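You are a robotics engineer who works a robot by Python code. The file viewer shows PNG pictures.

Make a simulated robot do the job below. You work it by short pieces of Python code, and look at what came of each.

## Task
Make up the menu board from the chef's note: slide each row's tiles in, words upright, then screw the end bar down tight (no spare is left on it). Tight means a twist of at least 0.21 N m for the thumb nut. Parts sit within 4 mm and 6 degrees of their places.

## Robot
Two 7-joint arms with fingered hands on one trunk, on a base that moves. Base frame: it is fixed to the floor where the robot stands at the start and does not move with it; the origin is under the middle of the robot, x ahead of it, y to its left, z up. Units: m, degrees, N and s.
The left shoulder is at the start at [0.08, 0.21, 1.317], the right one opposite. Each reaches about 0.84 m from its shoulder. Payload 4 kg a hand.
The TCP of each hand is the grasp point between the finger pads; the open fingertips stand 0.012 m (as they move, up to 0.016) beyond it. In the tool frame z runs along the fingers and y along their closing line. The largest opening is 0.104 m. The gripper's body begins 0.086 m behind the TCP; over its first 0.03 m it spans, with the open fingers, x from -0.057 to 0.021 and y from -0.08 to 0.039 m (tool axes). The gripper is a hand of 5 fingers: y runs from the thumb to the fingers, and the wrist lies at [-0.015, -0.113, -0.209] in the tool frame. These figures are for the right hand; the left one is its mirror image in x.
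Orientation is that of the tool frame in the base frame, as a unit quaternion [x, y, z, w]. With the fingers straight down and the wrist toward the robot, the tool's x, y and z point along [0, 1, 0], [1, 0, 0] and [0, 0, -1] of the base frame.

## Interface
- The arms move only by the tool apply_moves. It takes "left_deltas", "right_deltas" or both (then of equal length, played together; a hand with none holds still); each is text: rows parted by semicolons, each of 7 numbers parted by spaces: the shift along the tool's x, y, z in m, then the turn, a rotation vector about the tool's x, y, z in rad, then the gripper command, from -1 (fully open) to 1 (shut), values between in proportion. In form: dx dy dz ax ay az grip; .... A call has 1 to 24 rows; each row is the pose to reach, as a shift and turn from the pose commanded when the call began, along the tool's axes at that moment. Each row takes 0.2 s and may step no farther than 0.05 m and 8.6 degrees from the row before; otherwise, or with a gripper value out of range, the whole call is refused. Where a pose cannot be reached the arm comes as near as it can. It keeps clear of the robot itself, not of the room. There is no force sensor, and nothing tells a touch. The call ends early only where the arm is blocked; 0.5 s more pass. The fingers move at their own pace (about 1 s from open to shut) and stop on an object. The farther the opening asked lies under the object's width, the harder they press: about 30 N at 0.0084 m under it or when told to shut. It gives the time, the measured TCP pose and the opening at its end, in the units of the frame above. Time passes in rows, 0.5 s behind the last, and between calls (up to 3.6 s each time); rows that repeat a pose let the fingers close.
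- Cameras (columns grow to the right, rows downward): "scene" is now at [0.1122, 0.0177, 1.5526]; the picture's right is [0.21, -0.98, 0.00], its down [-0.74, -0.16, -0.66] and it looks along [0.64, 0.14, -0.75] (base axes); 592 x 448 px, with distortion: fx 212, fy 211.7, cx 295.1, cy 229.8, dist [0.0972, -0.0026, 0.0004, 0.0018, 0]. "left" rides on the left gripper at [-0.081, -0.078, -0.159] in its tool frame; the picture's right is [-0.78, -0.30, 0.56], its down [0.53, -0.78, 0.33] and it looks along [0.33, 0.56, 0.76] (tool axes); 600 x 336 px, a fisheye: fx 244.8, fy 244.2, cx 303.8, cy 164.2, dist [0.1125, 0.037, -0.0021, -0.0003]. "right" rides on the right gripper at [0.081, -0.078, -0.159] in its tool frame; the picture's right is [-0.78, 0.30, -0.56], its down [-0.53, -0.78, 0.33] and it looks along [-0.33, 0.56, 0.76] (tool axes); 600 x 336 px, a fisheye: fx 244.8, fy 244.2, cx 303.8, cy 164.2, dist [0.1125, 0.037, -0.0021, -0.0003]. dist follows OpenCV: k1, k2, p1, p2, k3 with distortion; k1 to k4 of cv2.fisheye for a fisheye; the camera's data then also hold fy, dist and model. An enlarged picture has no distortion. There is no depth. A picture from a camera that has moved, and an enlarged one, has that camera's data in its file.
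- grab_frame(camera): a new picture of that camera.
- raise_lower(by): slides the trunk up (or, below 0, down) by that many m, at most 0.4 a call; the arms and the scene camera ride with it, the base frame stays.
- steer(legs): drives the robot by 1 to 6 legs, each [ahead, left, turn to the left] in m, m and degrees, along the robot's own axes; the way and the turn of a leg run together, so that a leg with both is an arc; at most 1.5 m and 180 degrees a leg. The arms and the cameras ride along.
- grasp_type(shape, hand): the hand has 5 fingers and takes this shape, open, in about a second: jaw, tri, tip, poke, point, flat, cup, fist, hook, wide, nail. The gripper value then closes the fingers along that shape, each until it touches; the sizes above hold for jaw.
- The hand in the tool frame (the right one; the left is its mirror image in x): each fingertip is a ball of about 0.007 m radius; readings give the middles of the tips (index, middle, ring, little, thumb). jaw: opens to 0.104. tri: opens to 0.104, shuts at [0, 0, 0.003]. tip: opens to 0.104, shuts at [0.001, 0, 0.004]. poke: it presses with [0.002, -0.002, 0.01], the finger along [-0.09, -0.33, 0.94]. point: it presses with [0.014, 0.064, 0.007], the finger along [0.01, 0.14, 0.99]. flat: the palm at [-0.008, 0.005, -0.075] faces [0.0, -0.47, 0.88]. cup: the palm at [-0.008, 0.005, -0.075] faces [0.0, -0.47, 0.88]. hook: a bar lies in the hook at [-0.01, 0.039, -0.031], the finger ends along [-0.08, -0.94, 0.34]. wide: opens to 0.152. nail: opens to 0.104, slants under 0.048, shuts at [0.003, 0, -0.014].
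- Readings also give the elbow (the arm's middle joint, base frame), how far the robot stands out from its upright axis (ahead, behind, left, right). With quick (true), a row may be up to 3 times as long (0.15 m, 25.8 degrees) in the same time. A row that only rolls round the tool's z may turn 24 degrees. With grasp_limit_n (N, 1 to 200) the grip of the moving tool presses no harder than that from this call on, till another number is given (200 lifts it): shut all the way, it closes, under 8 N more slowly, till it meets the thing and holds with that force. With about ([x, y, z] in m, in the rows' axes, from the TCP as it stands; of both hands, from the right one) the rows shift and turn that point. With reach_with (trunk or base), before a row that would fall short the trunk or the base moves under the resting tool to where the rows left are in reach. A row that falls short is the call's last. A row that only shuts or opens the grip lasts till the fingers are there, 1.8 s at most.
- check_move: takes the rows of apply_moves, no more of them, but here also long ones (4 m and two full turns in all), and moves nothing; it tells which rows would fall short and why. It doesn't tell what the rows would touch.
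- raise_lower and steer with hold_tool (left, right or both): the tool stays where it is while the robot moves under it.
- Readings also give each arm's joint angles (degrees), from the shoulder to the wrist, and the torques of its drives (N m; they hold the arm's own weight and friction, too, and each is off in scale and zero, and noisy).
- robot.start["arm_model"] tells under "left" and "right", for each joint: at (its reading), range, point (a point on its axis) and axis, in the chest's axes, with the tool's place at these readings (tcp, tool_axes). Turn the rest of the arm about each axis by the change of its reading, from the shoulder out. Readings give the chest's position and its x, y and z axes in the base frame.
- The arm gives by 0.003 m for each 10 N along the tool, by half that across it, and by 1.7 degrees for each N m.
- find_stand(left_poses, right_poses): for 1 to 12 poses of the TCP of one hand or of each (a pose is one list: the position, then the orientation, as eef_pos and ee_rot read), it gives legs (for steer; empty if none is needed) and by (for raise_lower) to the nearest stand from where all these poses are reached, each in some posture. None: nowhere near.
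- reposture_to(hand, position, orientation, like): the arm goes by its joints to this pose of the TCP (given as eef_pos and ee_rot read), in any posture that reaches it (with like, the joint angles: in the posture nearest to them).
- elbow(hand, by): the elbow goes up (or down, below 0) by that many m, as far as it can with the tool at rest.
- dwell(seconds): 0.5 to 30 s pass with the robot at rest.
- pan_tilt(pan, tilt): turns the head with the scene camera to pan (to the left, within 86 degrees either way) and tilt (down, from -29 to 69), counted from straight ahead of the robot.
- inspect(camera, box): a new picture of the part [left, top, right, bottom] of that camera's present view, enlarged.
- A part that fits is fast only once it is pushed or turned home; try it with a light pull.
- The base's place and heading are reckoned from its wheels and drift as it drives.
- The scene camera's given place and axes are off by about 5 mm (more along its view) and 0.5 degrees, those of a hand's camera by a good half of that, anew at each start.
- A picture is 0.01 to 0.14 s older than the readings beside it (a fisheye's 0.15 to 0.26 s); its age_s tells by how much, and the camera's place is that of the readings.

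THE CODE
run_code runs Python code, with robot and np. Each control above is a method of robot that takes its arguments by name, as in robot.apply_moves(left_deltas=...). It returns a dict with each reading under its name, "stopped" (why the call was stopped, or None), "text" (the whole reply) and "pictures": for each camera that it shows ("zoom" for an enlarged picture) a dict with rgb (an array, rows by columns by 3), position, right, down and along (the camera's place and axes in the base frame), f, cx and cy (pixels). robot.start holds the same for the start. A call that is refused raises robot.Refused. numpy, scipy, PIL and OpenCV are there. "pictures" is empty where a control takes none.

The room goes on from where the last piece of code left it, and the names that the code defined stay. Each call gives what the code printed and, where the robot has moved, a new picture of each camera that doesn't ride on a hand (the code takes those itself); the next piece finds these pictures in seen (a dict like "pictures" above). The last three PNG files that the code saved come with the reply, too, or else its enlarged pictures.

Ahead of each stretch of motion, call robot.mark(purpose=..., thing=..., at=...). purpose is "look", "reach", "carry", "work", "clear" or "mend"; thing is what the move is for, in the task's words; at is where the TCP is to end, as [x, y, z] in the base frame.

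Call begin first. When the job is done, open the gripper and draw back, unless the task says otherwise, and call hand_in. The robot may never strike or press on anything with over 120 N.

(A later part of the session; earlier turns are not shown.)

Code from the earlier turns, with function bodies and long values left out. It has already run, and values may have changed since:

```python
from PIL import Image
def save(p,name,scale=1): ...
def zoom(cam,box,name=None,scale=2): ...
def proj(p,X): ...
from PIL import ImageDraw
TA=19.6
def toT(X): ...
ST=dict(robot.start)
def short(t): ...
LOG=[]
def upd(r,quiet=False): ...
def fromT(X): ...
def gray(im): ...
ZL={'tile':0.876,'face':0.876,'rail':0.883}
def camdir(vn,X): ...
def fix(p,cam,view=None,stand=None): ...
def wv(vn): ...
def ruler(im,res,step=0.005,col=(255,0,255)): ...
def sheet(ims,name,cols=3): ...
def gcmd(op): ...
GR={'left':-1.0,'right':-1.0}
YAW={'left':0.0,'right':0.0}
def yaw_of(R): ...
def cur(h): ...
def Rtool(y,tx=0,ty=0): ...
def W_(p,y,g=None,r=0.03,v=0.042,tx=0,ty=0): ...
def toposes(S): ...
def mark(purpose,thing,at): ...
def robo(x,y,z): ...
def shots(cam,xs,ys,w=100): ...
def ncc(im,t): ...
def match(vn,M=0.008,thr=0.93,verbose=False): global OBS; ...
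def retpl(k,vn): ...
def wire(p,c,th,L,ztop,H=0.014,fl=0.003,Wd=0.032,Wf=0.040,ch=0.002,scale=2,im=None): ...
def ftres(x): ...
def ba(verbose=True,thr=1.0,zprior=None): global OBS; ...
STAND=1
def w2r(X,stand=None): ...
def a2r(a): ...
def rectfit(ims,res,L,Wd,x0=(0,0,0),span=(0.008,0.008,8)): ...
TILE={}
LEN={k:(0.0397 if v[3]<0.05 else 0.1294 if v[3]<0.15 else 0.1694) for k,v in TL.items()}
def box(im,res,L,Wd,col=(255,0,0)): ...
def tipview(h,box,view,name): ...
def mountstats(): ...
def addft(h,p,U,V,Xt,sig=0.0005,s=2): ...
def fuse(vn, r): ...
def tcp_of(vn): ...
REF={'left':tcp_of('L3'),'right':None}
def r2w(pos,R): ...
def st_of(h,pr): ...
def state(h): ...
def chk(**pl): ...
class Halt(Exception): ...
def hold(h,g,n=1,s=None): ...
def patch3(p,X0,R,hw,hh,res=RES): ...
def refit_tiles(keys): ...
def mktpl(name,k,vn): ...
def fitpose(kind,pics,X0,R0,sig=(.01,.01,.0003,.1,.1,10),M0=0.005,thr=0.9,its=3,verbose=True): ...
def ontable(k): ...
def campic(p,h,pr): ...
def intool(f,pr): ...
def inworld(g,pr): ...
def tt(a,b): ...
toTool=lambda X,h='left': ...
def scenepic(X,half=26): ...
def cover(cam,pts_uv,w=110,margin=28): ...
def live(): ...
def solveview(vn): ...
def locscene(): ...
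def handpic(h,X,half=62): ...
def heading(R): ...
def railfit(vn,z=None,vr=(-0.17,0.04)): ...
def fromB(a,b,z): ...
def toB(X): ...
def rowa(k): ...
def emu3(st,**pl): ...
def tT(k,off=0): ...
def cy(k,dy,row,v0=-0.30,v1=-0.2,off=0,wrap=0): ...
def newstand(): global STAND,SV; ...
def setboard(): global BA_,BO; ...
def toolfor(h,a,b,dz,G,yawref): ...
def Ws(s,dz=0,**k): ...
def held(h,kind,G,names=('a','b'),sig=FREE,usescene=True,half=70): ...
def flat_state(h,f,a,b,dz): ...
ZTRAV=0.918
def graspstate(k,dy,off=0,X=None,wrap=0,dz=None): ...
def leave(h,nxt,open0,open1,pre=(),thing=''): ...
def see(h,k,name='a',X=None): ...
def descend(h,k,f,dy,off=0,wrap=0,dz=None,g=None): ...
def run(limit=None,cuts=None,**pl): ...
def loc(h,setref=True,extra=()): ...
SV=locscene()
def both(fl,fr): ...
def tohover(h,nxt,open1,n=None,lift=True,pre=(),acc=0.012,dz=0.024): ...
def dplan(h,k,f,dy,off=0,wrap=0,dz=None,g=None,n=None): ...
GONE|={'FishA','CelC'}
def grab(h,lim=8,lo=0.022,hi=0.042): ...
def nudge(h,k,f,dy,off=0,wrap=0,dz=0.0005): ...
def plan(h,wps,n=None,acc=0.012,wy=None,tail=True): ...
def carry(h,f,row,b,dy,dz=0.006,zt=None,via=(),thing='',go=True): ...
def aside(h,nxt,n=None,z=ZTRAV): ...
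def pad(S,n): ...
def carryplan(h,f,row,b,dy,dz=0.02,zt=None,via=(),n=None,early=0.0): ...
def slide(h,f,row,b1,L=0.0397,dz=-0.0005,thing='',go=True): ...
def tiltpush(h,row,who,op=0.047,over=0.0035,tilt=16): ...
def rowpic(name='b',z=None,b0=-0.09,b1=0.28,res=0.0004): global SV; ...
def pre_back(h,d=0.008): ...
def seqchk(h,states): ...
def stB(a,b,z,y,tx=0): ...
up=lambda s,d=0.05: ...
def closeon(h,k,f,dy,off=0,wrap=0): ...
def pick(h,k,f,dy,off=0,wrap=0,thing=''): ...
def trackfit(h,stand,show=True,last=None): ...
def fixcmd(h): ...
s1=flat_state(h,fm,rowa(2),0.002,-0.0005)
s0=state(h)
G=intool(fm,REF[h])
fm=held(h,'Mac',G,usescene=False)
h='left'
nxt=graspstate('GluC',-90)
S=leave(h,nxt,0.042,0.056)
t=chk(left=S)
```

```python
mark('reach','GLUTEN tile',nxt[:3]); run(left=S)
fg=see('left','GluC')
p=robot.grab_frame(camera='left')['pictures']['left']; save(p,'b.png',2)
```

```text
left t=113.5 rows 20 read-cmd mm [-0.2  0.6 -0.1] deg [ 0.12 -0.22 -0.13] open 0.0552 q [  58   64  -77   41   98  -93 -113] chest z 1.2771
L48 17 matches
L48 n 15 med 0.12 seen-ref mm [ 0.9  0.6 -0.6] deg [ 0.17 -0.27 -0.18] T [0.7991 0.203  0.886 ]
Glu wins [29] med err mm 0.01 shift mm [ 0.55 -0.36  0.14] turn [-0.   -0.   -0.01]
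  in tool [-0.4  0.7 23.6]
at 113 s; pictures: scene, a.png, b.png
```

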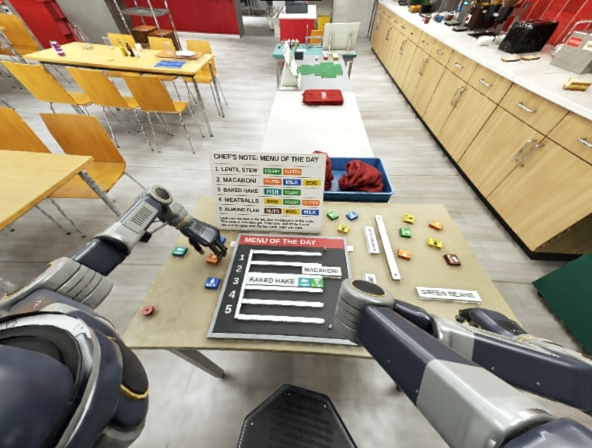

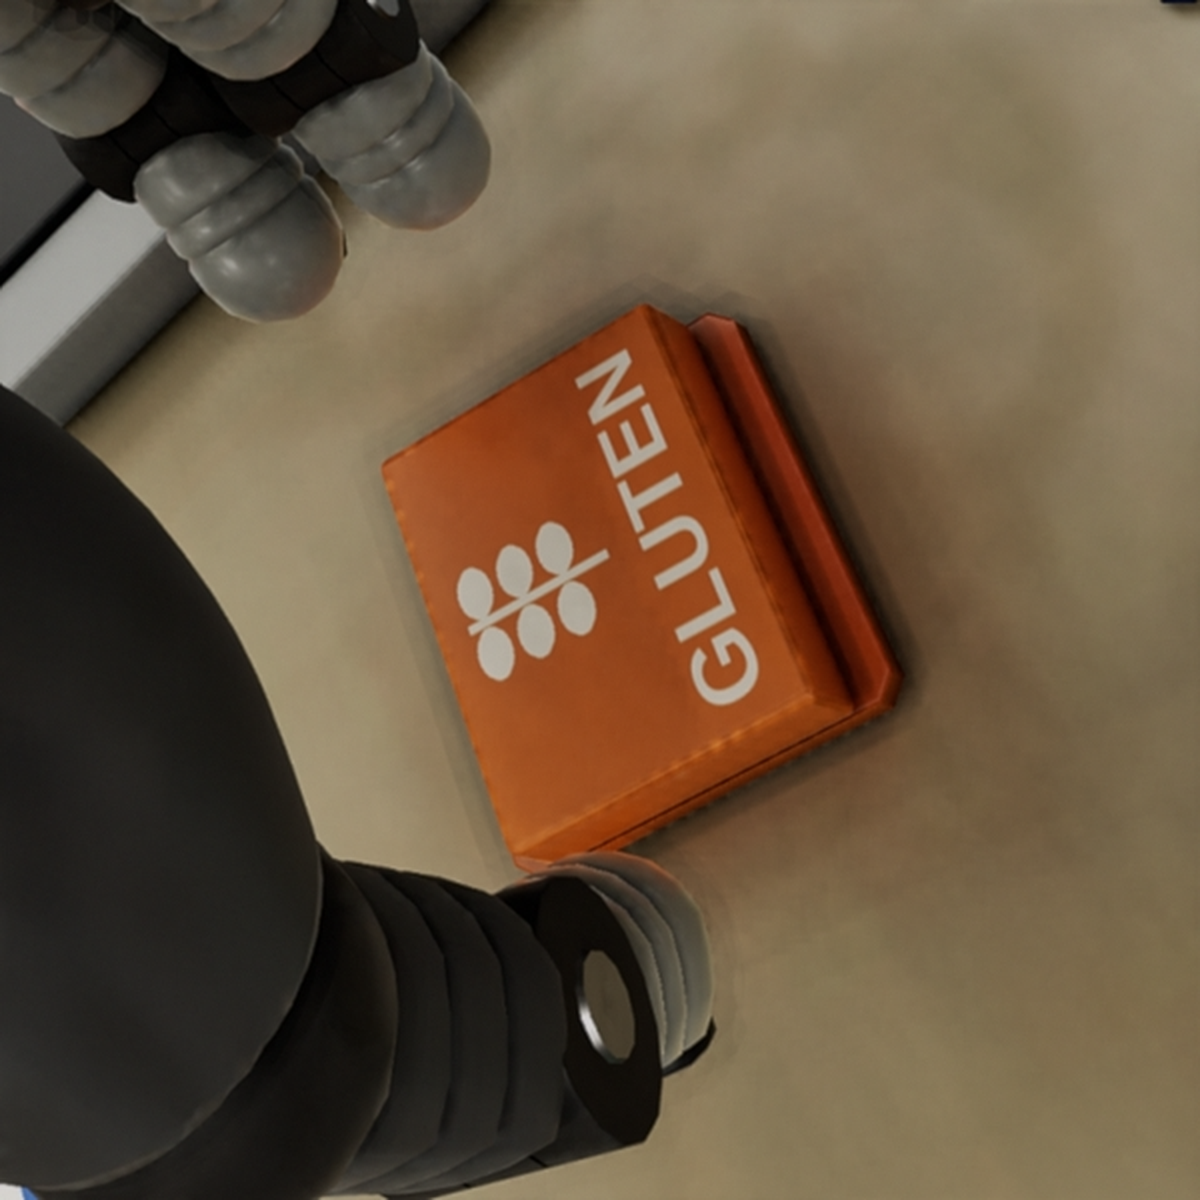

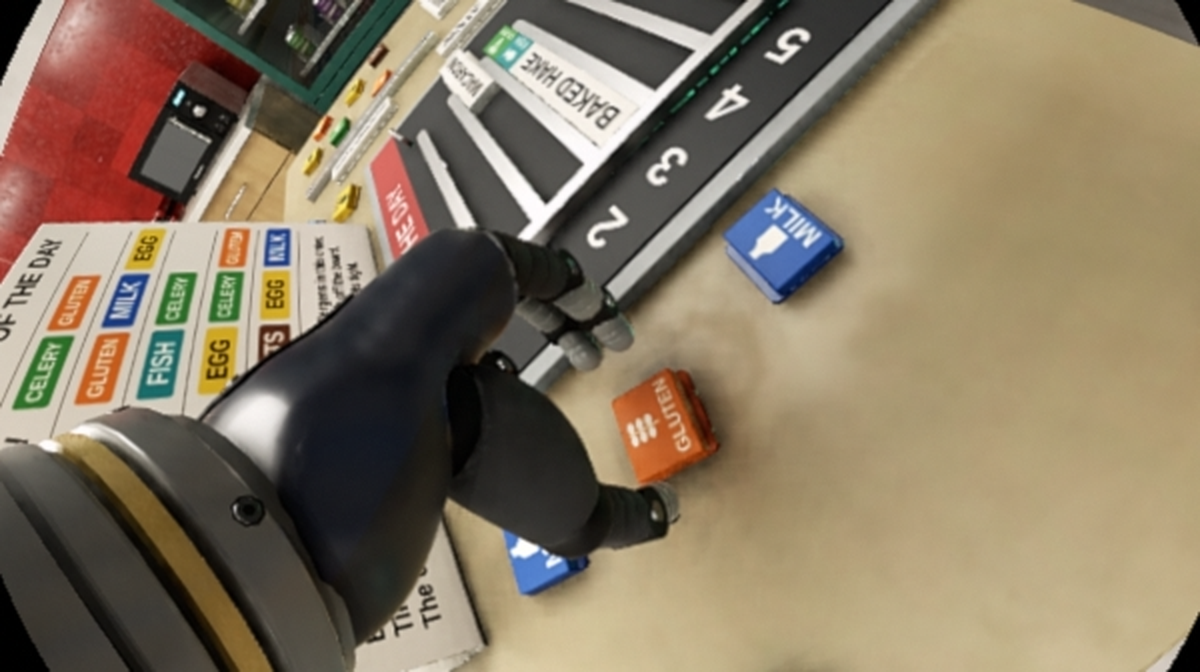

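```python
fg=pick('left','GluC',fg,-90,thing='GLUTEN tile')
print(ST['left_opening'])
```

```text
left t=114.6 rows 5 read-cmd mm [-1.2  2.1 -0.1] deg [-0.22  0.33  0.25] open 0.0552 q [  56   64  -79   38   99  -91 -116] chest z 1.2766
L49 3 matches
L49 n 3 med 0.03 seen-ref mm [-0.7  0.4  1.4] deg [-0.23  0.24  0.15] T [0.798  0.2029 0.8641]
Glu wins [29] med err mm 0.01 shift mm [-0.33  0.07  0.03] turn [-0.   -0.    0.17]
  in tool [0.4 0.4 1.7]
left t=115.7 rows 2 read-cmd mm [-2.   0.7 -0.1] deg [0.   0.09 0.1 ] open 0.0398 q [  56   64  -79   38   99  -91 -116] chest z 1.2766
[-0.0086, 0.0251, 0.0036] [0.0002, -0.0279, 0.0026]
L50 14 matches
L50 n 13 med 0.10 seen-ref mm [ 0.4  0.5 -1.1] deg [-0.08  0.06 -0.01] T [0.7987 0.2028 0.8616]
Glu wins [29] med err mm 0.01 shift mm [-0.11  0.13  1.14] turn [-0.07  0.02 -0.17]
  board mm [ 86.4 390.  -13.8] rot [ -0.02   0.02 -13.02] in tool [-0.1 -0.1 -0.8]
0.0398
at 116 s; pictures: scene, a.png
```

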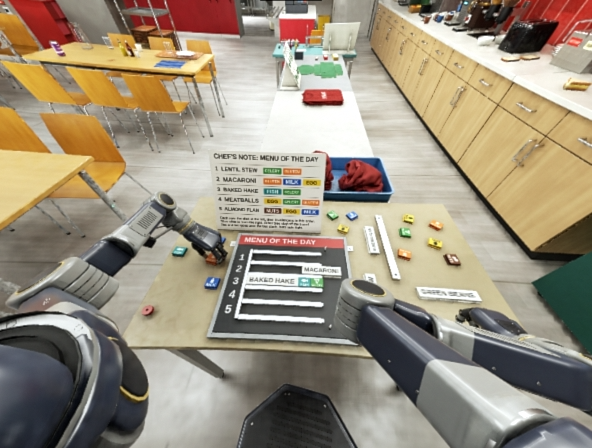

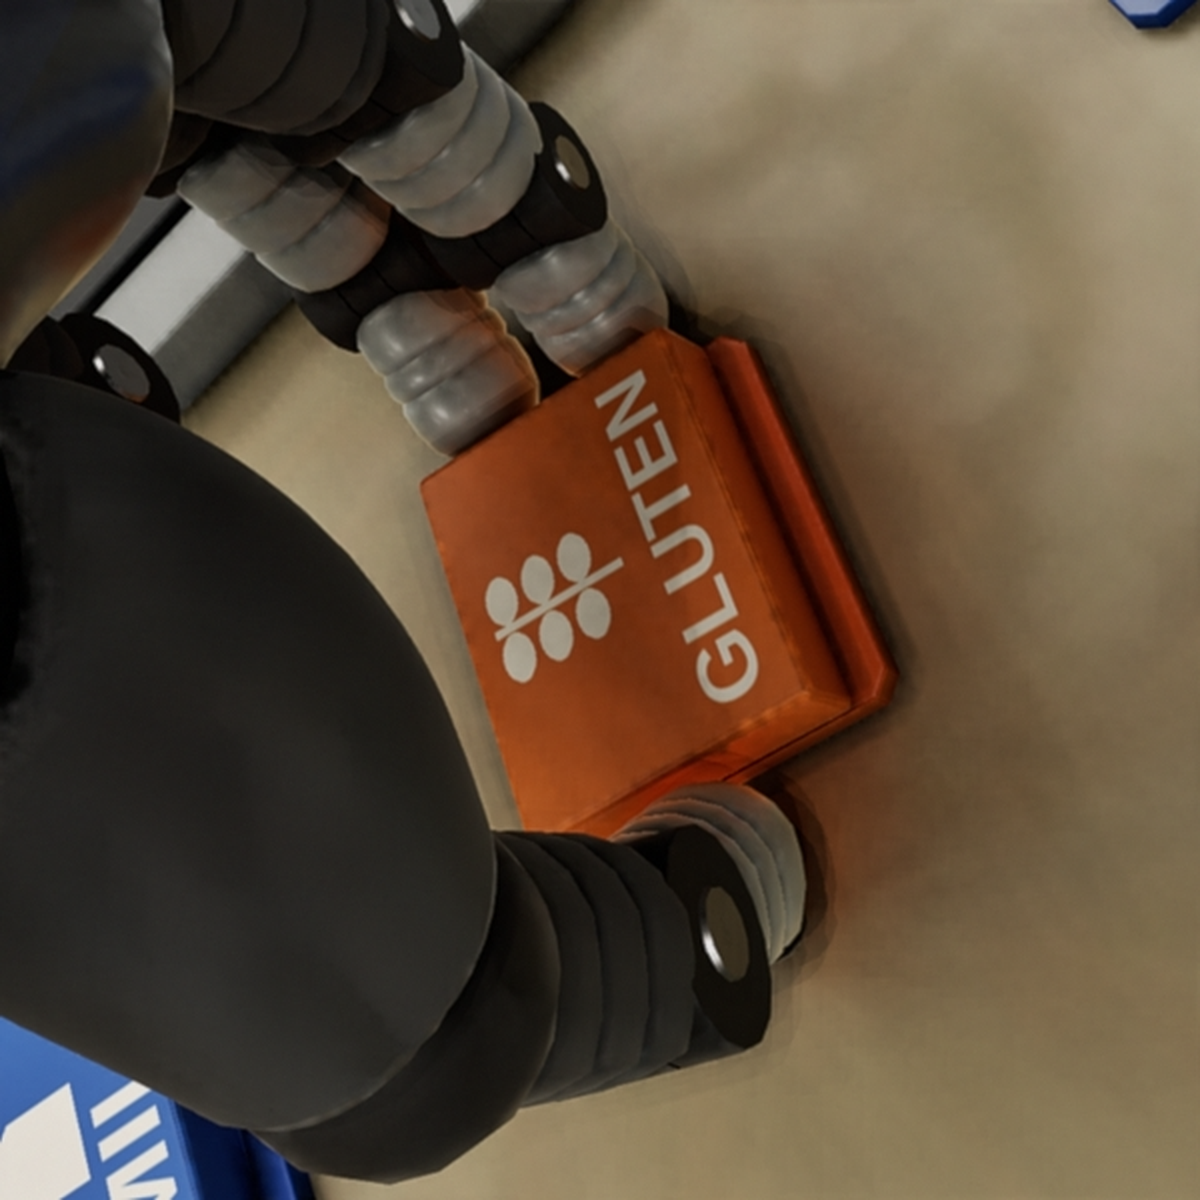

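```python
h='left'
r=robot.grab_frame(camera='left'); print({k:v for k,v in r.items() if 'open' in k or k=='time'}, list(r.keys()))
fg=held(h,'Glu',intool(fg,REF[h]),usescene=False,names=None)
REF[h]=(REF[h][0],fixcmd(h)[1])
G,S=carryplan(h,fg,2,-0.110,-90); print(len(S),chk(left=S)); print(S.round(3))
```

```text
{} ['stopped', 'text', 'taken', 'pictures']
L51 14 matches
L51 n 13 med 0.10 seen-ref mm [-0. -0. -0.] deg [ 0. -0.  0.] T [0.7987 0.2028 0.8616]
Glu wins [29] med err mm 0.01 shift mm [-0.01  0.01  0.02] turn [ 0.    0.01 -0.  ]
  board mm [ 86.4 390.  -13.8] rot [ -0.01   0.03 -13.01] in tool [-0.1 -0.1 -0.9]
19 every row is in reach
[[  0.684   0.459   0.87  -83.865   0.292   0.151   1.   ]
 [  0.684   0.459   0.891 -83.863   0.292   0.151   1.   ]
 [  0.687   0.449   0.913 -83.595   0.292   0.152   1.   ]
 [  0.693   0.425   0.918 -82.947   0.293   0.153   1.   ]
 [  0.702   0.392   0.918 -82.066   0.294   0.155   1.   ]
 [  0.712   0.353   0.918 -81.031   0.295   0.157   1.   ]
 [  0.722   0.315   0.918 -79.993   0.296   0.159   1.   ]
 [  0.732   0.276   0.918 -78.954   0.297   0.161   1.   ]
 [  0.743   0.237   0.918 -77.916   0.298   0.163   1.   ]
 [  0.753   0.199   0.918 -76.878   0.299   0.164   1.   ]
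 [  0.763   0.16    0.918 -75.84    0.3     0.166   1.   ]
 [  0.773   0.121   0.918 -74.802   0.301   0.168   1.   ]
 [  0.783   0.082   0.918 -73.764   0.302   0.17    1.   ]
 [  0.793   0.044   0.918 -72.728   0.303   0.172   1.   ]
 [  0.802   0.011   0.918 -71.851   0.304   0.174   1.   ]
 [  0.808  -0.012   0.916 -71.236   0.304   0.175   1.   ]
 [  0.812  -0.026   0.904 -70.861   0.305   0.176   1.   ]
 [  0.812  -0.026   0.897 -70.851   0.305   0.176   1.   ]
 [  0.812  -0.026   0.896 -70.85    0.305   0.176   1.   ]]
at 116 s; pictures: scene, 891_zoom.png, 892_zoom.png, 894_zoom.png
```

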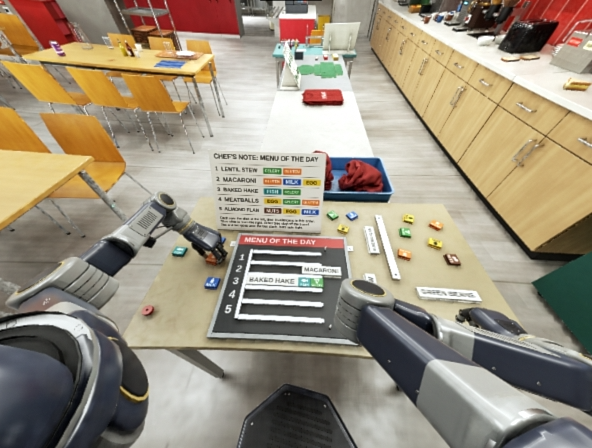

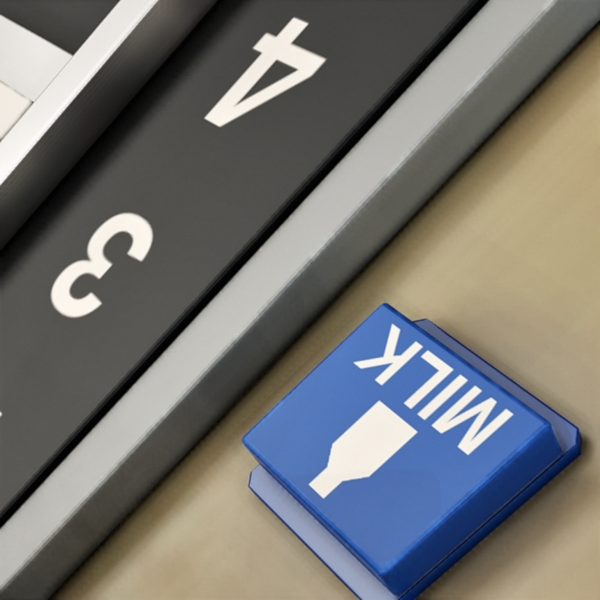

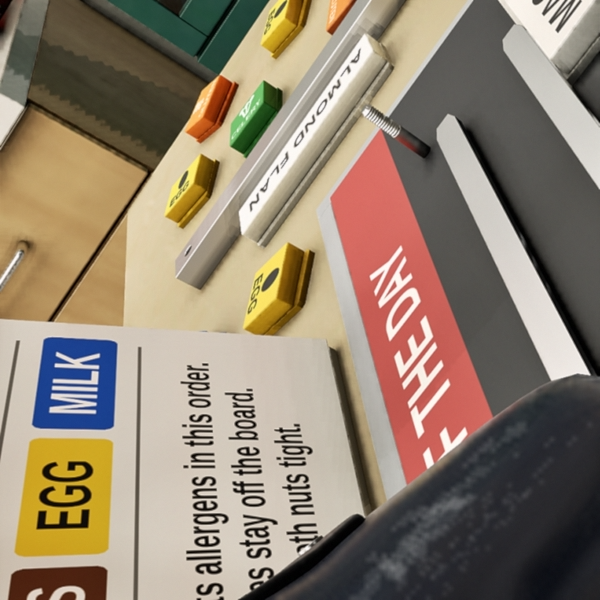

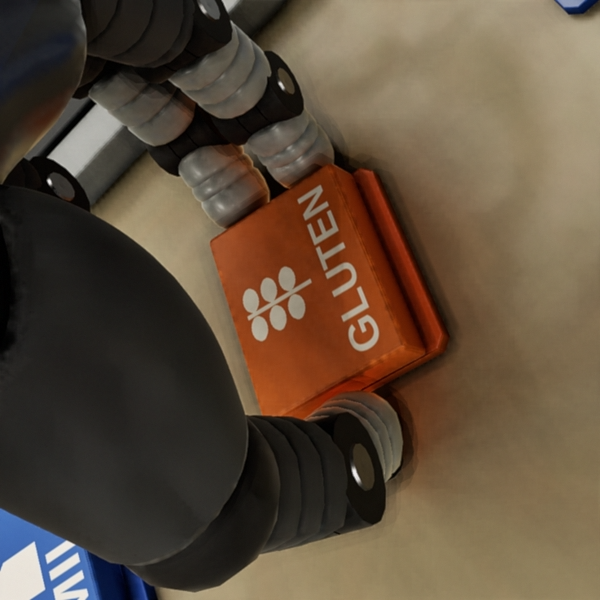

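```python
for L in LOG[-45:]:
    print(L.get('time'),L.get('left_opening'),L.get('right_opening'),L['left_fingertips'][0] if 'left_fingertips' in L else None,L['left_fingertips'][4] if 'left_fingertips' in L else None)
print(r['text'][:600]); print(r['taken'])
r=robot.check_move(left_deltas='0 0 0 0 0 0 1'); print(r['text'])
```

```text
0.9 0.1037 0.0985 [-0.0059, 0.0584, 0.003] [-0.0005, -0.0583, 0.0018]
1.8 0.1023 0.0981 [-0.009, 0.0573, 0.0022] [-0.0005, -0.0583, 0.0018]
4.7 0.1023 0.0981 [-0.009, 0.0573, 0.0022] [-0.0003, -0.06, 0.0023]
8.2 0.0447 0.0458 [-0.0082, 0.0303, 0.0047] [-0.0001, -0.0304, 0.0033]
9.3 0.0447 0.046 [-0.0082, 0.0303, 0.0047] [-0.0001, -0.0304, 0.0033]
10.5 0.0447 0.046 [-0.0082, 0.0303, 0.0047] [-0.0001, -0.0304, 0.0033]
11.8 0.0269 0.046 [-0.01, 0.0187, 0.0043] [0.0009, -0.0237, 0.0023]
14.2 0.0171 0.046 [-0.0084, 0.0127, 0.0034] [0.0011, -0.0183, 0.0026]
16.2 0.0171 0.046 [-0.0084, 0.0127, 0.0034] [0.0011, -0.0183, 0.0026]
17.9 0.0479 0.046 [-0.0088, 0.031, 0.0045] [0.0011, -0.0319, 0.0029]
19.5 0.0442 0.046 [-0.0095, 0.0292, 0.0034] [0.0003, -0.0301, 0.0031]
20.8 0.0289 0.046 [-0.0091, 0.0201, 0.0033] [0.0003, -0.024, 0.003]
21.9 0.0275 0.046 [-0.0093, 0.0182, 0.0037] [-0.0004, -0.0229, 0.0032]
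23.4 0.0269 0.046 [-0.008, 0.0191, 0.0043] [-0.0004, -0.0229, 0.0032]
25.7 0.0269 0.046 [-0.008, 0.0191, 0.0043] [-0.0004, -0.0229, 0.0032]
29.2 0.0266 0.046 [-0.008, 0.0191, 0.0043] [-0.0004, -0.0229, 0.0032]
31.4 0.0265 0.046 [-0.008, 0.0191, 0.0043] [-0.0004, -0.0229, 0.0032]
36.5 0.0447 0.046 [-0.0093, 0.029, 0.0041] [0.0007, -0.031, 0.0026]
37.7 0.0448 0.046 [-0.0093, 0.029, 0.0041] [0.0007, -0.031, 0.0026]
43.3 0.0 0.046 [-0.0088, 0.0022, 0.004] [-0.0008, -0.0054, 0.0033]
56.9 0.0549 0.0549 [-0.0096, 0.0348, 0.0039] [0.0002, -0.0357, 0.0027]
58.2 0.0549 0.0549 [-0.0096, 0.0348, 0.0039] [0.0002, -0.0357, 0.0027]
58.6 0.0549 0.0549 [-0.0096, 0.0348, 0.0039] [0.0002, -0.0357, 0.0027]
60.3 0.0549 0.0354 [-0.0096, 0.0348, 0.0039] [0.0002, -0.0357, 0.0027]
65.0 0.0549 0.0334 [-0.0096, 0.0348, 0.0039] [0.0002, -0.0357, 0.0027]
68.3 0.0549 0.0334 [-0.0096, 0.0348, 0.0039] [0.0002, -0.0357, 0.0027]
70.0 0.0361 0.0481 [-0.0081, 0.0239, 0.0042] [-0.0002, -0.0271, 0.0029]
71.9 0.0362 0.0478 [-0.0098, 0.023, 0.004] [-0.0002, -0.0271, 0.0029]
77.2 0.0362 0.0478 [-0.0098, 0.023, 0.004] [-0.0002, -0.0271, 0.0029]
79.3 0.0362 0.0478 [-0.0084, 0.0232, 0.0036] [-0.0002, -0.0271, 0.0029]
82.8 0.0492 0.0478 [-0.0095, 0.0319, 0.0041] [0.0002, -0.0311, 0.0038]
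87.6 0.0467 0.0478 [-0.0088, 0.0303, 0.0039] [0.0002, -0.0311, 0.0038]
88.9 0.0467 0.0478 [-0.0088, 0.0303, 0.0039] [0.0002, -0.0311, 0.0038]
90.6 0.0309 0.0478 [-0.0082, 0.0203, 0.0038] [-0.0002, -0.0231, 0.0033]
96.5 0.029 0.0478 [-0.0082, 0.0203, 0.0038] [-0.0012, -0.024, 0.0032]
98.7 0.0274 0.0478 [-0.0106, 0.0245, 0.0045] [-0.0019, -0.0211, 0.0024]
101.5 0.0496 0.0478 [-0.0092, 0.0314, 0.0027] [0.0003, -0.0333, 0.0029]
102.8 0.0296 0.0478 [-0.0097, 0.017, 0.0041] [0.0005, -0.028, 0.0023]
104.4 0.0254 0.0478 [-0.0094, 0.0167, 0.0049] [0.0005, -0.0236, 0.0028]
106.0 0.0254 0.0478 [-0.0094, 0.0167, 0.0049] [0.0003, -0.0251, 0.003]
107.5 0.0255 0.0478 [-0.0094, 0.0167, 0.0049] [0.0003, -0.0251, 0.003]
113.5 0.0552 0.0478 [-0.0085, 0.0346, 0.0045] [-0.0003, -0.0354, 0.0029]
114.6 0.0552 0.0478 [-0.0085, 0.0346, 0.0045] [-0.0003, -0.0354, 0.0029]
115.7 0.0398 0.0478 [-0.0086, 0.0251, 0.0036] [0.0002, -0.0279, 0.0026]
taken

every row is in reach
left fingertips at the last pose, as now bent (base frame): [[0.675, 0.432, 0.858], [0.692, 0.434, 0.858], [0.705, 0.467, 0.918], [0.716, 0.47, 0.924], [0.678, 0.486, 0.859]]
at 116 s; pictures: scene
```

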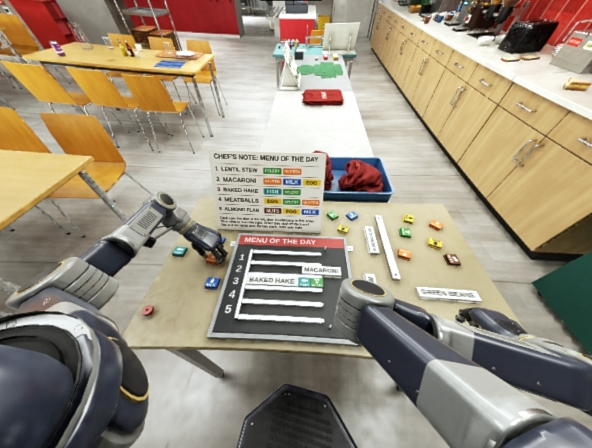

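```python
s0=state('left'); s1=s0.copy(); s1[2]+=0.002
S2=np.vstack([s0,s1,S]); mark('carry','GLUTEN tile',S[-1][:3]); run(left=S2)
fg=held('left','Glu',G,usescene=False); print(ST['left_opening'])
p=robot.grab_frame(camera='left')['pictures']['left']; save(p,'b.png',2)
```

```text
left t=120.9 rows 21 read-cmd mm [-0.9  0.4 -0. ] deg [ 0.16  0.03 -0.12] open 0.0354 q [  7  61 -80  60  81 -53 -38] chest z 1.2772
L52 8 matches
L52 n 7 med 0.14 seen-ref mm [-0.3 -2.7 -1. ] deg [ 0.17 -0.08 -0.16] T [ 0.7548 -0.2995  0.8949]
Glu wins [29] med err mm 0.01 shift mm [0.48 0.89 0.06] turn [ 0.4  -0.09 -0.2 ]
  board mm [  45.3 -111.6   19. ] rot [ 0.32  0.07 -0.03] in tool [ 0.4 -1.  -0.4]
0.0354
at 121 s; pictures: scene, a.png, b.png
```

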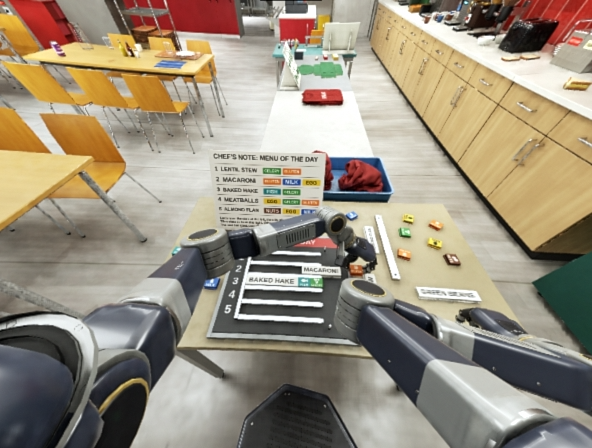

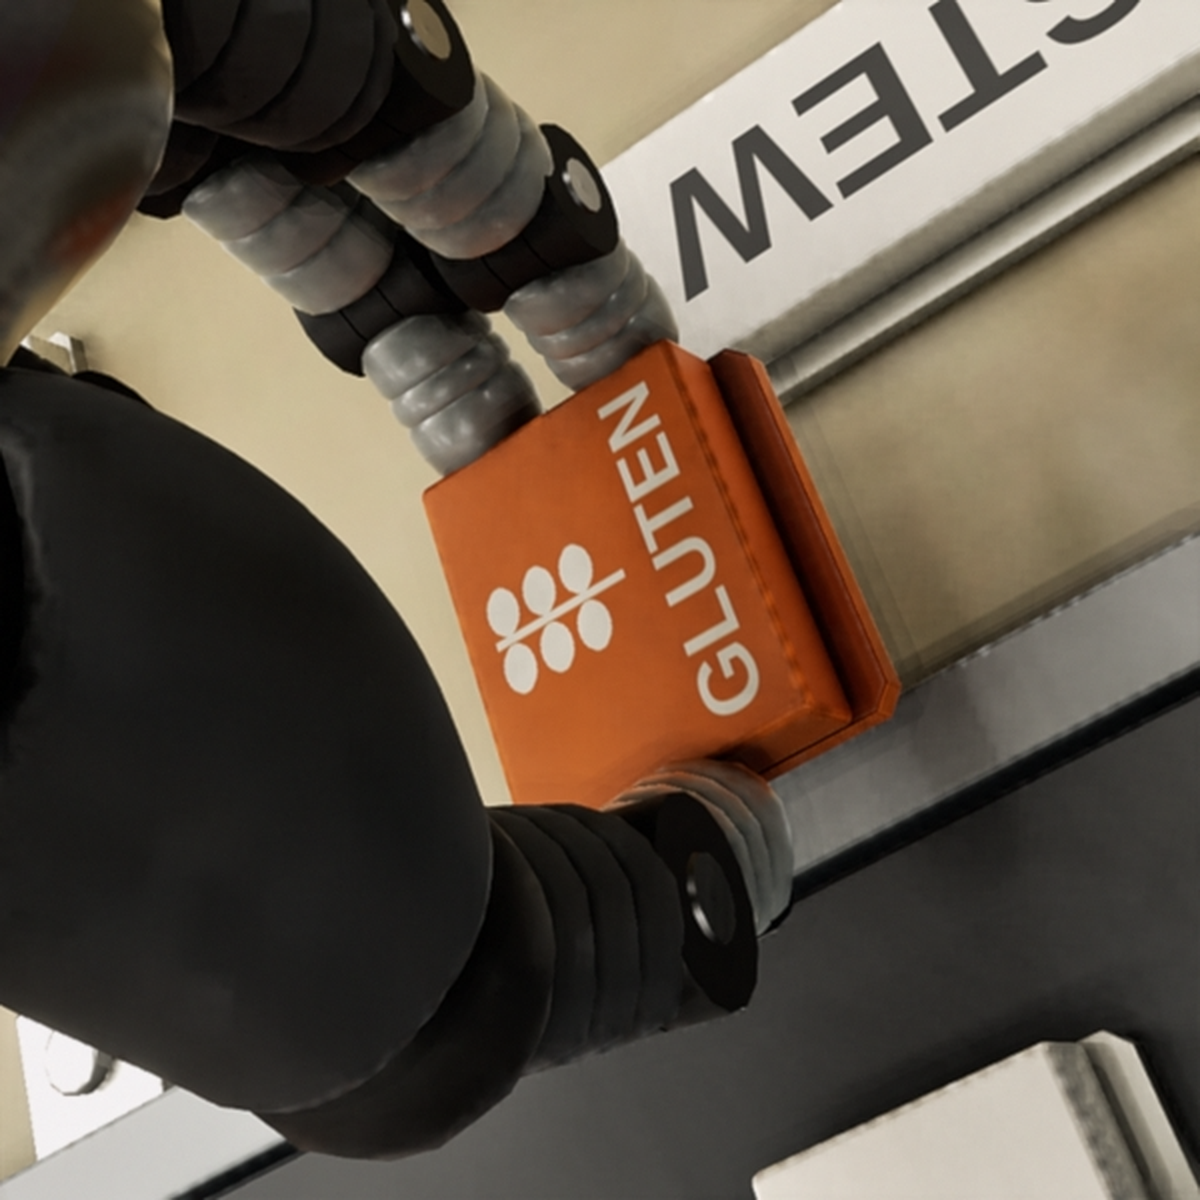

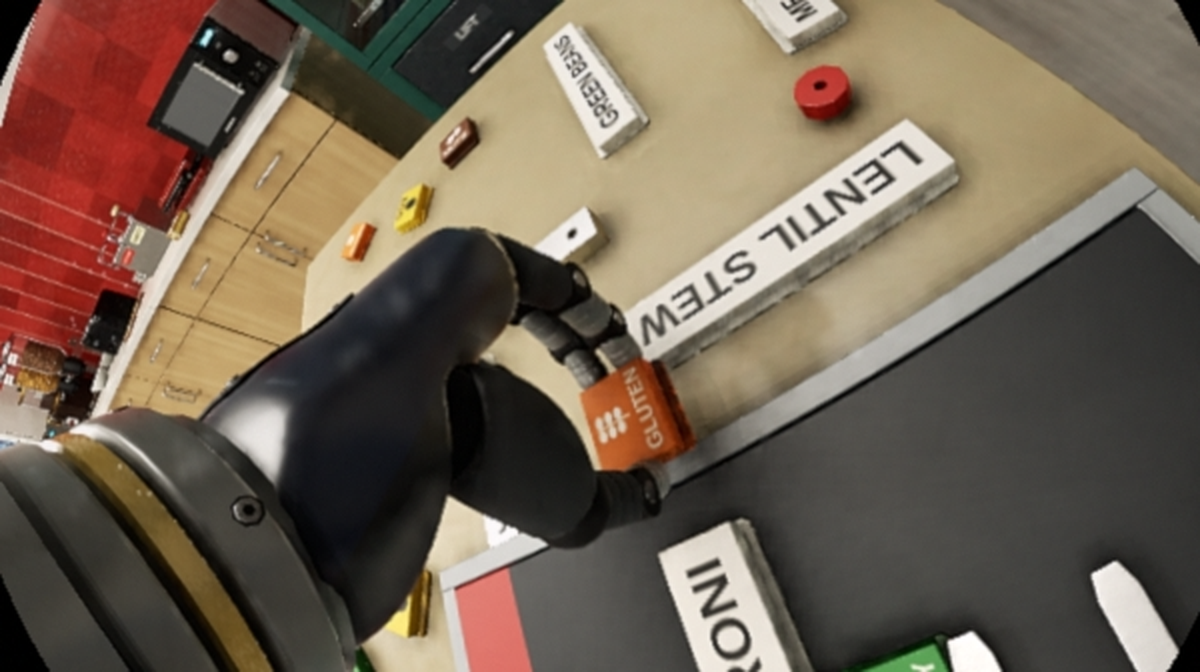

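```python
G=slide('left',fg,2,0.018,thing='GLUTEN tile')
fg=held('left','Glu',G,usescene=False); print(ST['left_opening'])
```

```text
15 every row is in reach
left t=124.3 rows 15 read-cmd mm [-1.   4.6  1.1] deg [-0.04  0.14 -0.07] open 0.0353 q [ 32  55 -86  74  82 -57 -48] chest z 1.2783
L53 12 matches
L53 n 11 med 0.15 seen-ref mm [0.1 1.5 0.7] deg [-0.07  0.07 -0.01] T [ 0.7568 -0.1685  0.8761]
Glu wins [29] med err mm 0.01 shift mm [-0.15 -0.   -0.02] turn [0.04 0.11 0.35]
  board mm [46.5 19.4  0.2] rot [0.43 0.19 0.28] in tool [ 0.2 -1.  -0.4]
0.0353
at 124 s; pictures: scene, a.png
```

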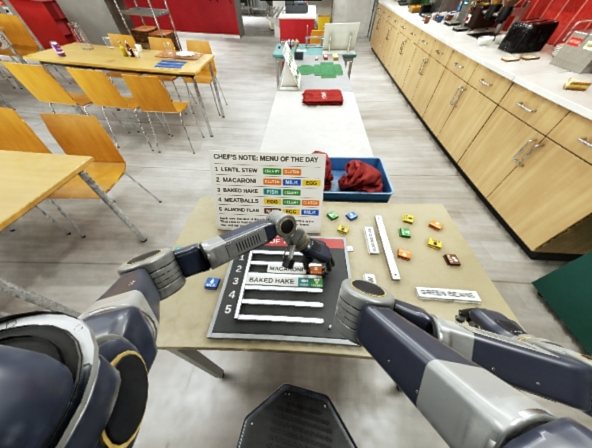

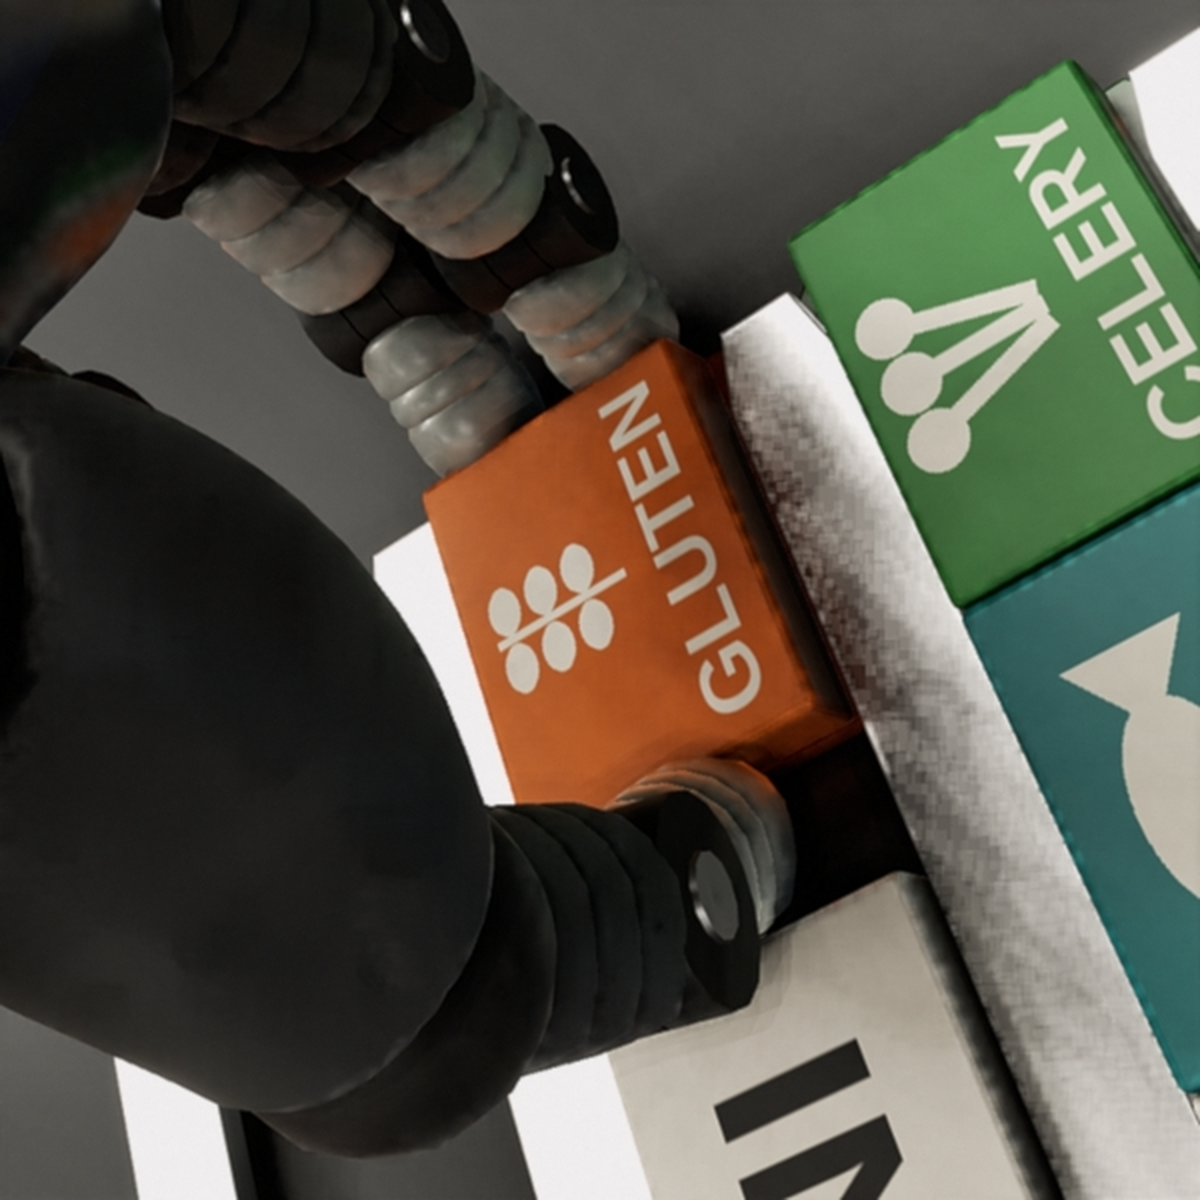

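```python
pz=fix(zoom('scene',[190,140,290,260]),'scene',SV,STAND); save(pz,'a.png',1); print(pz['rgb'].shape)
X=np.r_[TILE['MilkB']['c'],ZL['tile']]; print(proj(pz,X))
im=Image.fromarray(pz['rgb']); d=ImageDraw.Draw(im)
for u in (0.92,0.94,0.96):
    q=proj(pz,[fromT([u,v,0.85]) for v in (0.1,0.25)]); d.line([tuple(q[0]),tuple(q[1])],fill=(255,0,255))
im=im.resize((im.width*2,im.height*2)); im.save('a.png')
```

```text
(450, 592, 3)
[[212.0024 373.8649]]
at 124 s; pictures: a.png
```

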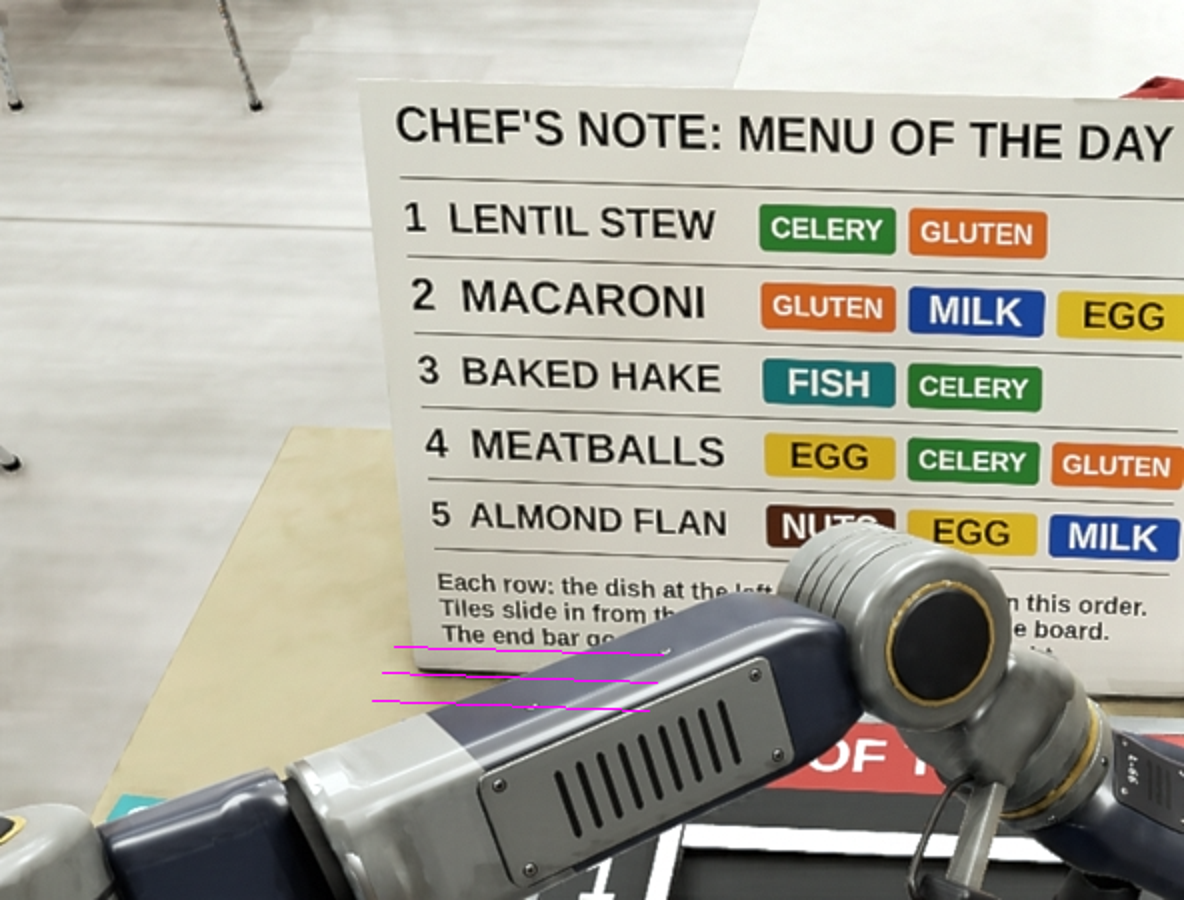

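```python
h='left'
REF[h]=(REF[h][0],fixcmd(h)[1])
nxt=graspstate('MilkB',-90)
S=leave(h,nxt,0.047,0.054); t=chk(left=S); print(len(S),t)
assert 'every' in t
mark('reach','MILK tile',nxt[:3]); run(left=S)
fk=see('left','MilkB')
p=robot.grab_frame(camera='left')['pictures']['left']; save(p,'b.png',2)
```

```text
17 left hand would fall short: row 15, 16, 17 (row 15: joint 4 at its end (1 is at the shoulder); short by 0.02 m and 0.0 degrees; the last pose is in reach with the trunk moved by -0.1 m; with reach_with the robot looks for a place from which the rows are in reach)
Traceback (most recent call last):
  File "code102", line 5, in <module>
    assert 'every' in t
           ^^^^^^^^^^^^
AssertionError
at 124 s; pictures: scene
```

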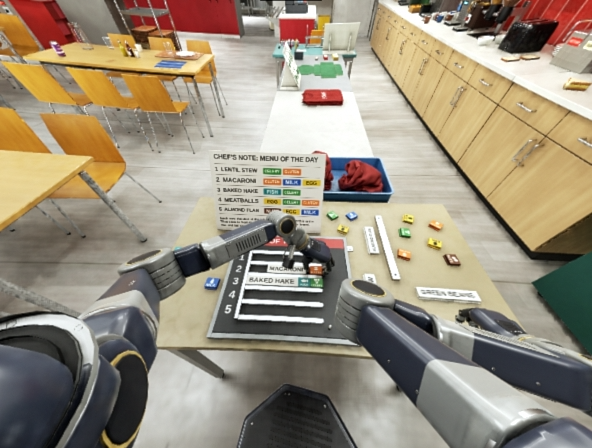

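```python
r=upd(robot.grasp_type(shape='tri',hand='right')); GR['right']=-1.0; print(ST['right_opening'],ST['right_fingertips'])
loc('right')
h='left'
wait=np.r_[fromT([0.743,0.219,ZTRAV]),TA-107.5,0,0,0]
o=hold(h,gcmd(0.047)); g=GR[h]; GR[h]=gcmd(0.047); s=state(h); up=s.copy(); up[2]=ZTRAV; up[4:6]=0
SL=np.vstack([o,plan(h,[Ws(up,r=0.03,v=0.03),Ws(wait,g=gcmd(0.054))])]); GR[h]=g
nxt=graspstate('Meat',0,0.007)
SR=plan('right',[Ws(nxt,0.024,g=gcmd(0.047),v=0.012)],n=8)
SR=np.vstack([hold('right',GR['right'],len(SL)-len(SR)),SR])
print(len(SL),chk(left=SL,right=SR)); print(SR.round(3))
```

```text
0.1009 [[0.0083, 0.055, 0.0047], [-0.0097, 0.0544, 0.0038], [-0.0253, -0.0076, -0.0553], [-0.0355, -0.0079, -0.0616], [0.0004, -0.0587, 0.0014]]
R54 9 matches
R54 n 9 med 0.04 seen-ref mm [-0.9  1.4  1. ] deg [ 0.02 -0.01 -0.12] T [ 0.5691 -0.5196  0.9163]
16 every row is in reach
[[ 0.71  -0.299  0.916 11.044 -0.145  0.305 -1.   ]
 [ 0.71  -0.299  0.916 11.044 -0.145  0.305 -1.   ]
 [ 0.71  -0.299  0.916 11.044 -0.145  0.305 -1.   ]
 [ 0.71  -0.299  0.916 11.044 -0.145  0.305 -1.   ]
 [ 0.71  -0.299  0.916 11.044 -0.145  0.305 -1.   ]
 [ 0.71  -0.299  0.916 11.044 -0.145  0.305 -1.   ]
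 [ 0.71  -0.299  0.916 11.044 -0.145  0.305 -1.   ]
 [ 0.71  -0.299  0.916 11.044 -0.145  0.305 -1.   ]
 [ 0.71  -0.299  0.914 11.02  -0.135  0.283 -0.921]
 [ 0.71  -0.299  0.91  10.971 -0.113  0.236 -0.752]
 [ 0.71  -0.3    0.904 10.912 -0.086  0.18  -0.552]
 [ 0.71  -0.301  0.899 10.853 -0.059  0.125 -0.352]
 [ 0.71  -0.301  0.893 10.794 -0.033  0.069 -0.152]
 [ 0.71  -0.302  0.889 10.744 -0.011  0.022  0.017]
 [ 0.71  -0.302  0.887 10.723 -0.001  0.002  0.096]
 [ 0.71  -0.302  0.887 10.721  0.     0.     0.096]]
at 125 s; pictures: scene, 942_zoom.png, 943_zoom.png, 944_zoom.png
```

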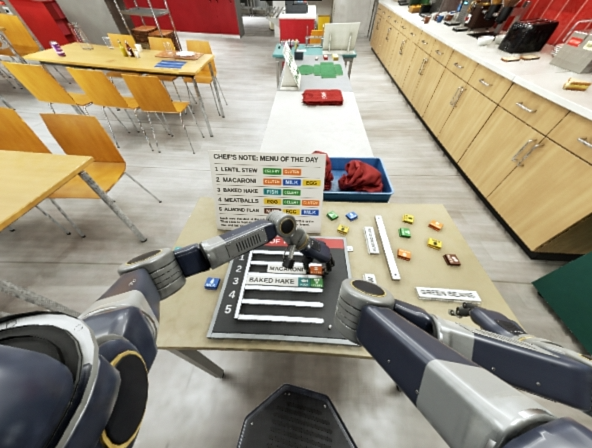

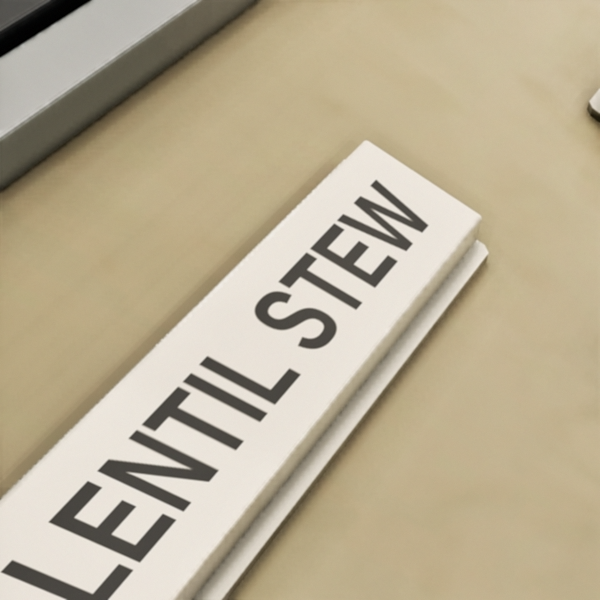

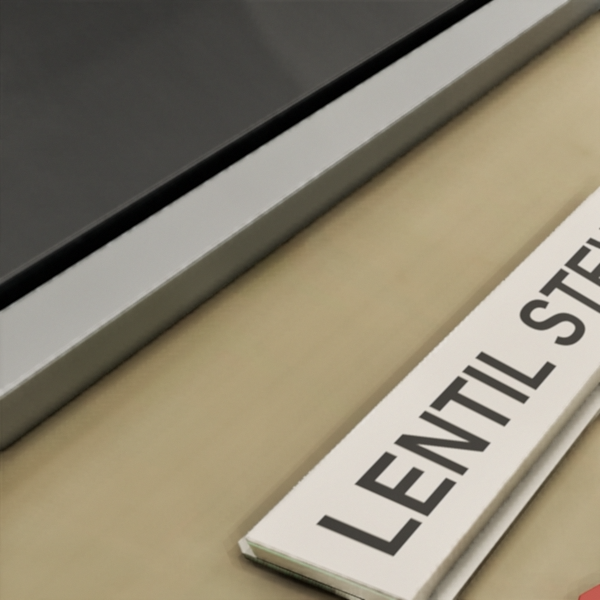

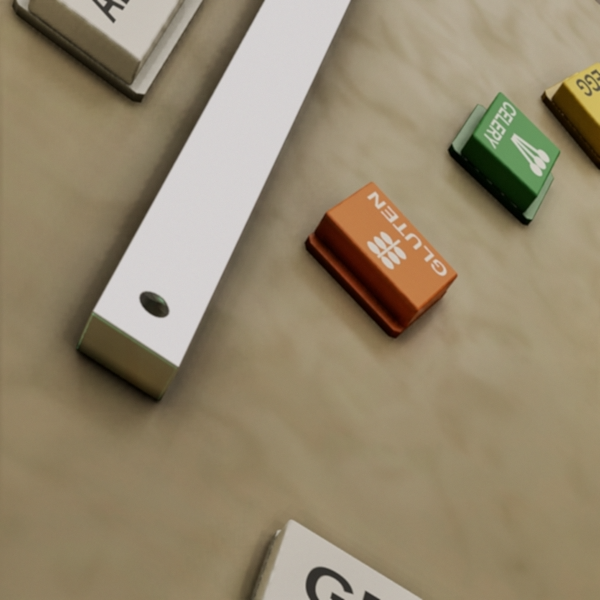

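```python
mark('reach','MEATBALLS tile',nxt[:3]); run(left=SL,right=SR)
fm=see('right','Meat')
p=robot.grab_frame(camera='right')['pictures']['right']; save(p,'b.png',2)
print(LEN, TILE['Lentil'])
```

```text
left t=130.4 rows 16 read-cmd mm [-2.   2.8  0.1] deg [-0.07 -0.    0.11] open 0.052 q [  71   66  -82   59  100  -97 -110] chest z 1.2777
right t=130.4 rows 16 read-cmd mm [ 0.4  0.9 -1.1] deg [-0.08 -0.1   0.23] open 0.0473 q [-30  54 116 113 -10 -88 -96] chest z 1.2777
R55 8 matches
R55 n 8 med 0.04 seen-ref mm [-0.4 -0.3 -0.6] deg [-0.13 -0.15  0.27] T [ 0.5673 -0.5232  0.8859]
Meat wins [94] med err mm 0.04 shift mm [ 0.62 -0.39 -0.15] turn [0.01 0.01 0.01]
  in tool [ 6.7  1.  23.8]
{'MilkB': 0.0397, 'GluC': 0.0397, 'MilkC': 0.0397, 'FishB': 0.0397, 'CelC': 0.0397, 'Mac': 0.1294, 'Hake': 0.1694, 'CelA': 0.0397, 'MilkA': 0.0397, 'EggA': 0.0397, 'FishA': 0.0397, 'Nuts': 0.0397, 'Beans': 0.1694, 'Meat': 0.1294, 'Lentil': 0.1694, 'Flan': 0.1294, 'EggB': 0.0397, 'CelB': 0.0397, 'GluA': 0.0397, 'EggC': 0.0397, 'GluB': 0.0397} {'c': array([ 0.7514, -0.1006]), 'th': np.float64(109.34599893198724), 'L': 0.1694, 'vs': ['R0', 'R2', 'S0', 'S2', 'S3']}
at 130 s; pictures: scene, a.png, b.png
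```

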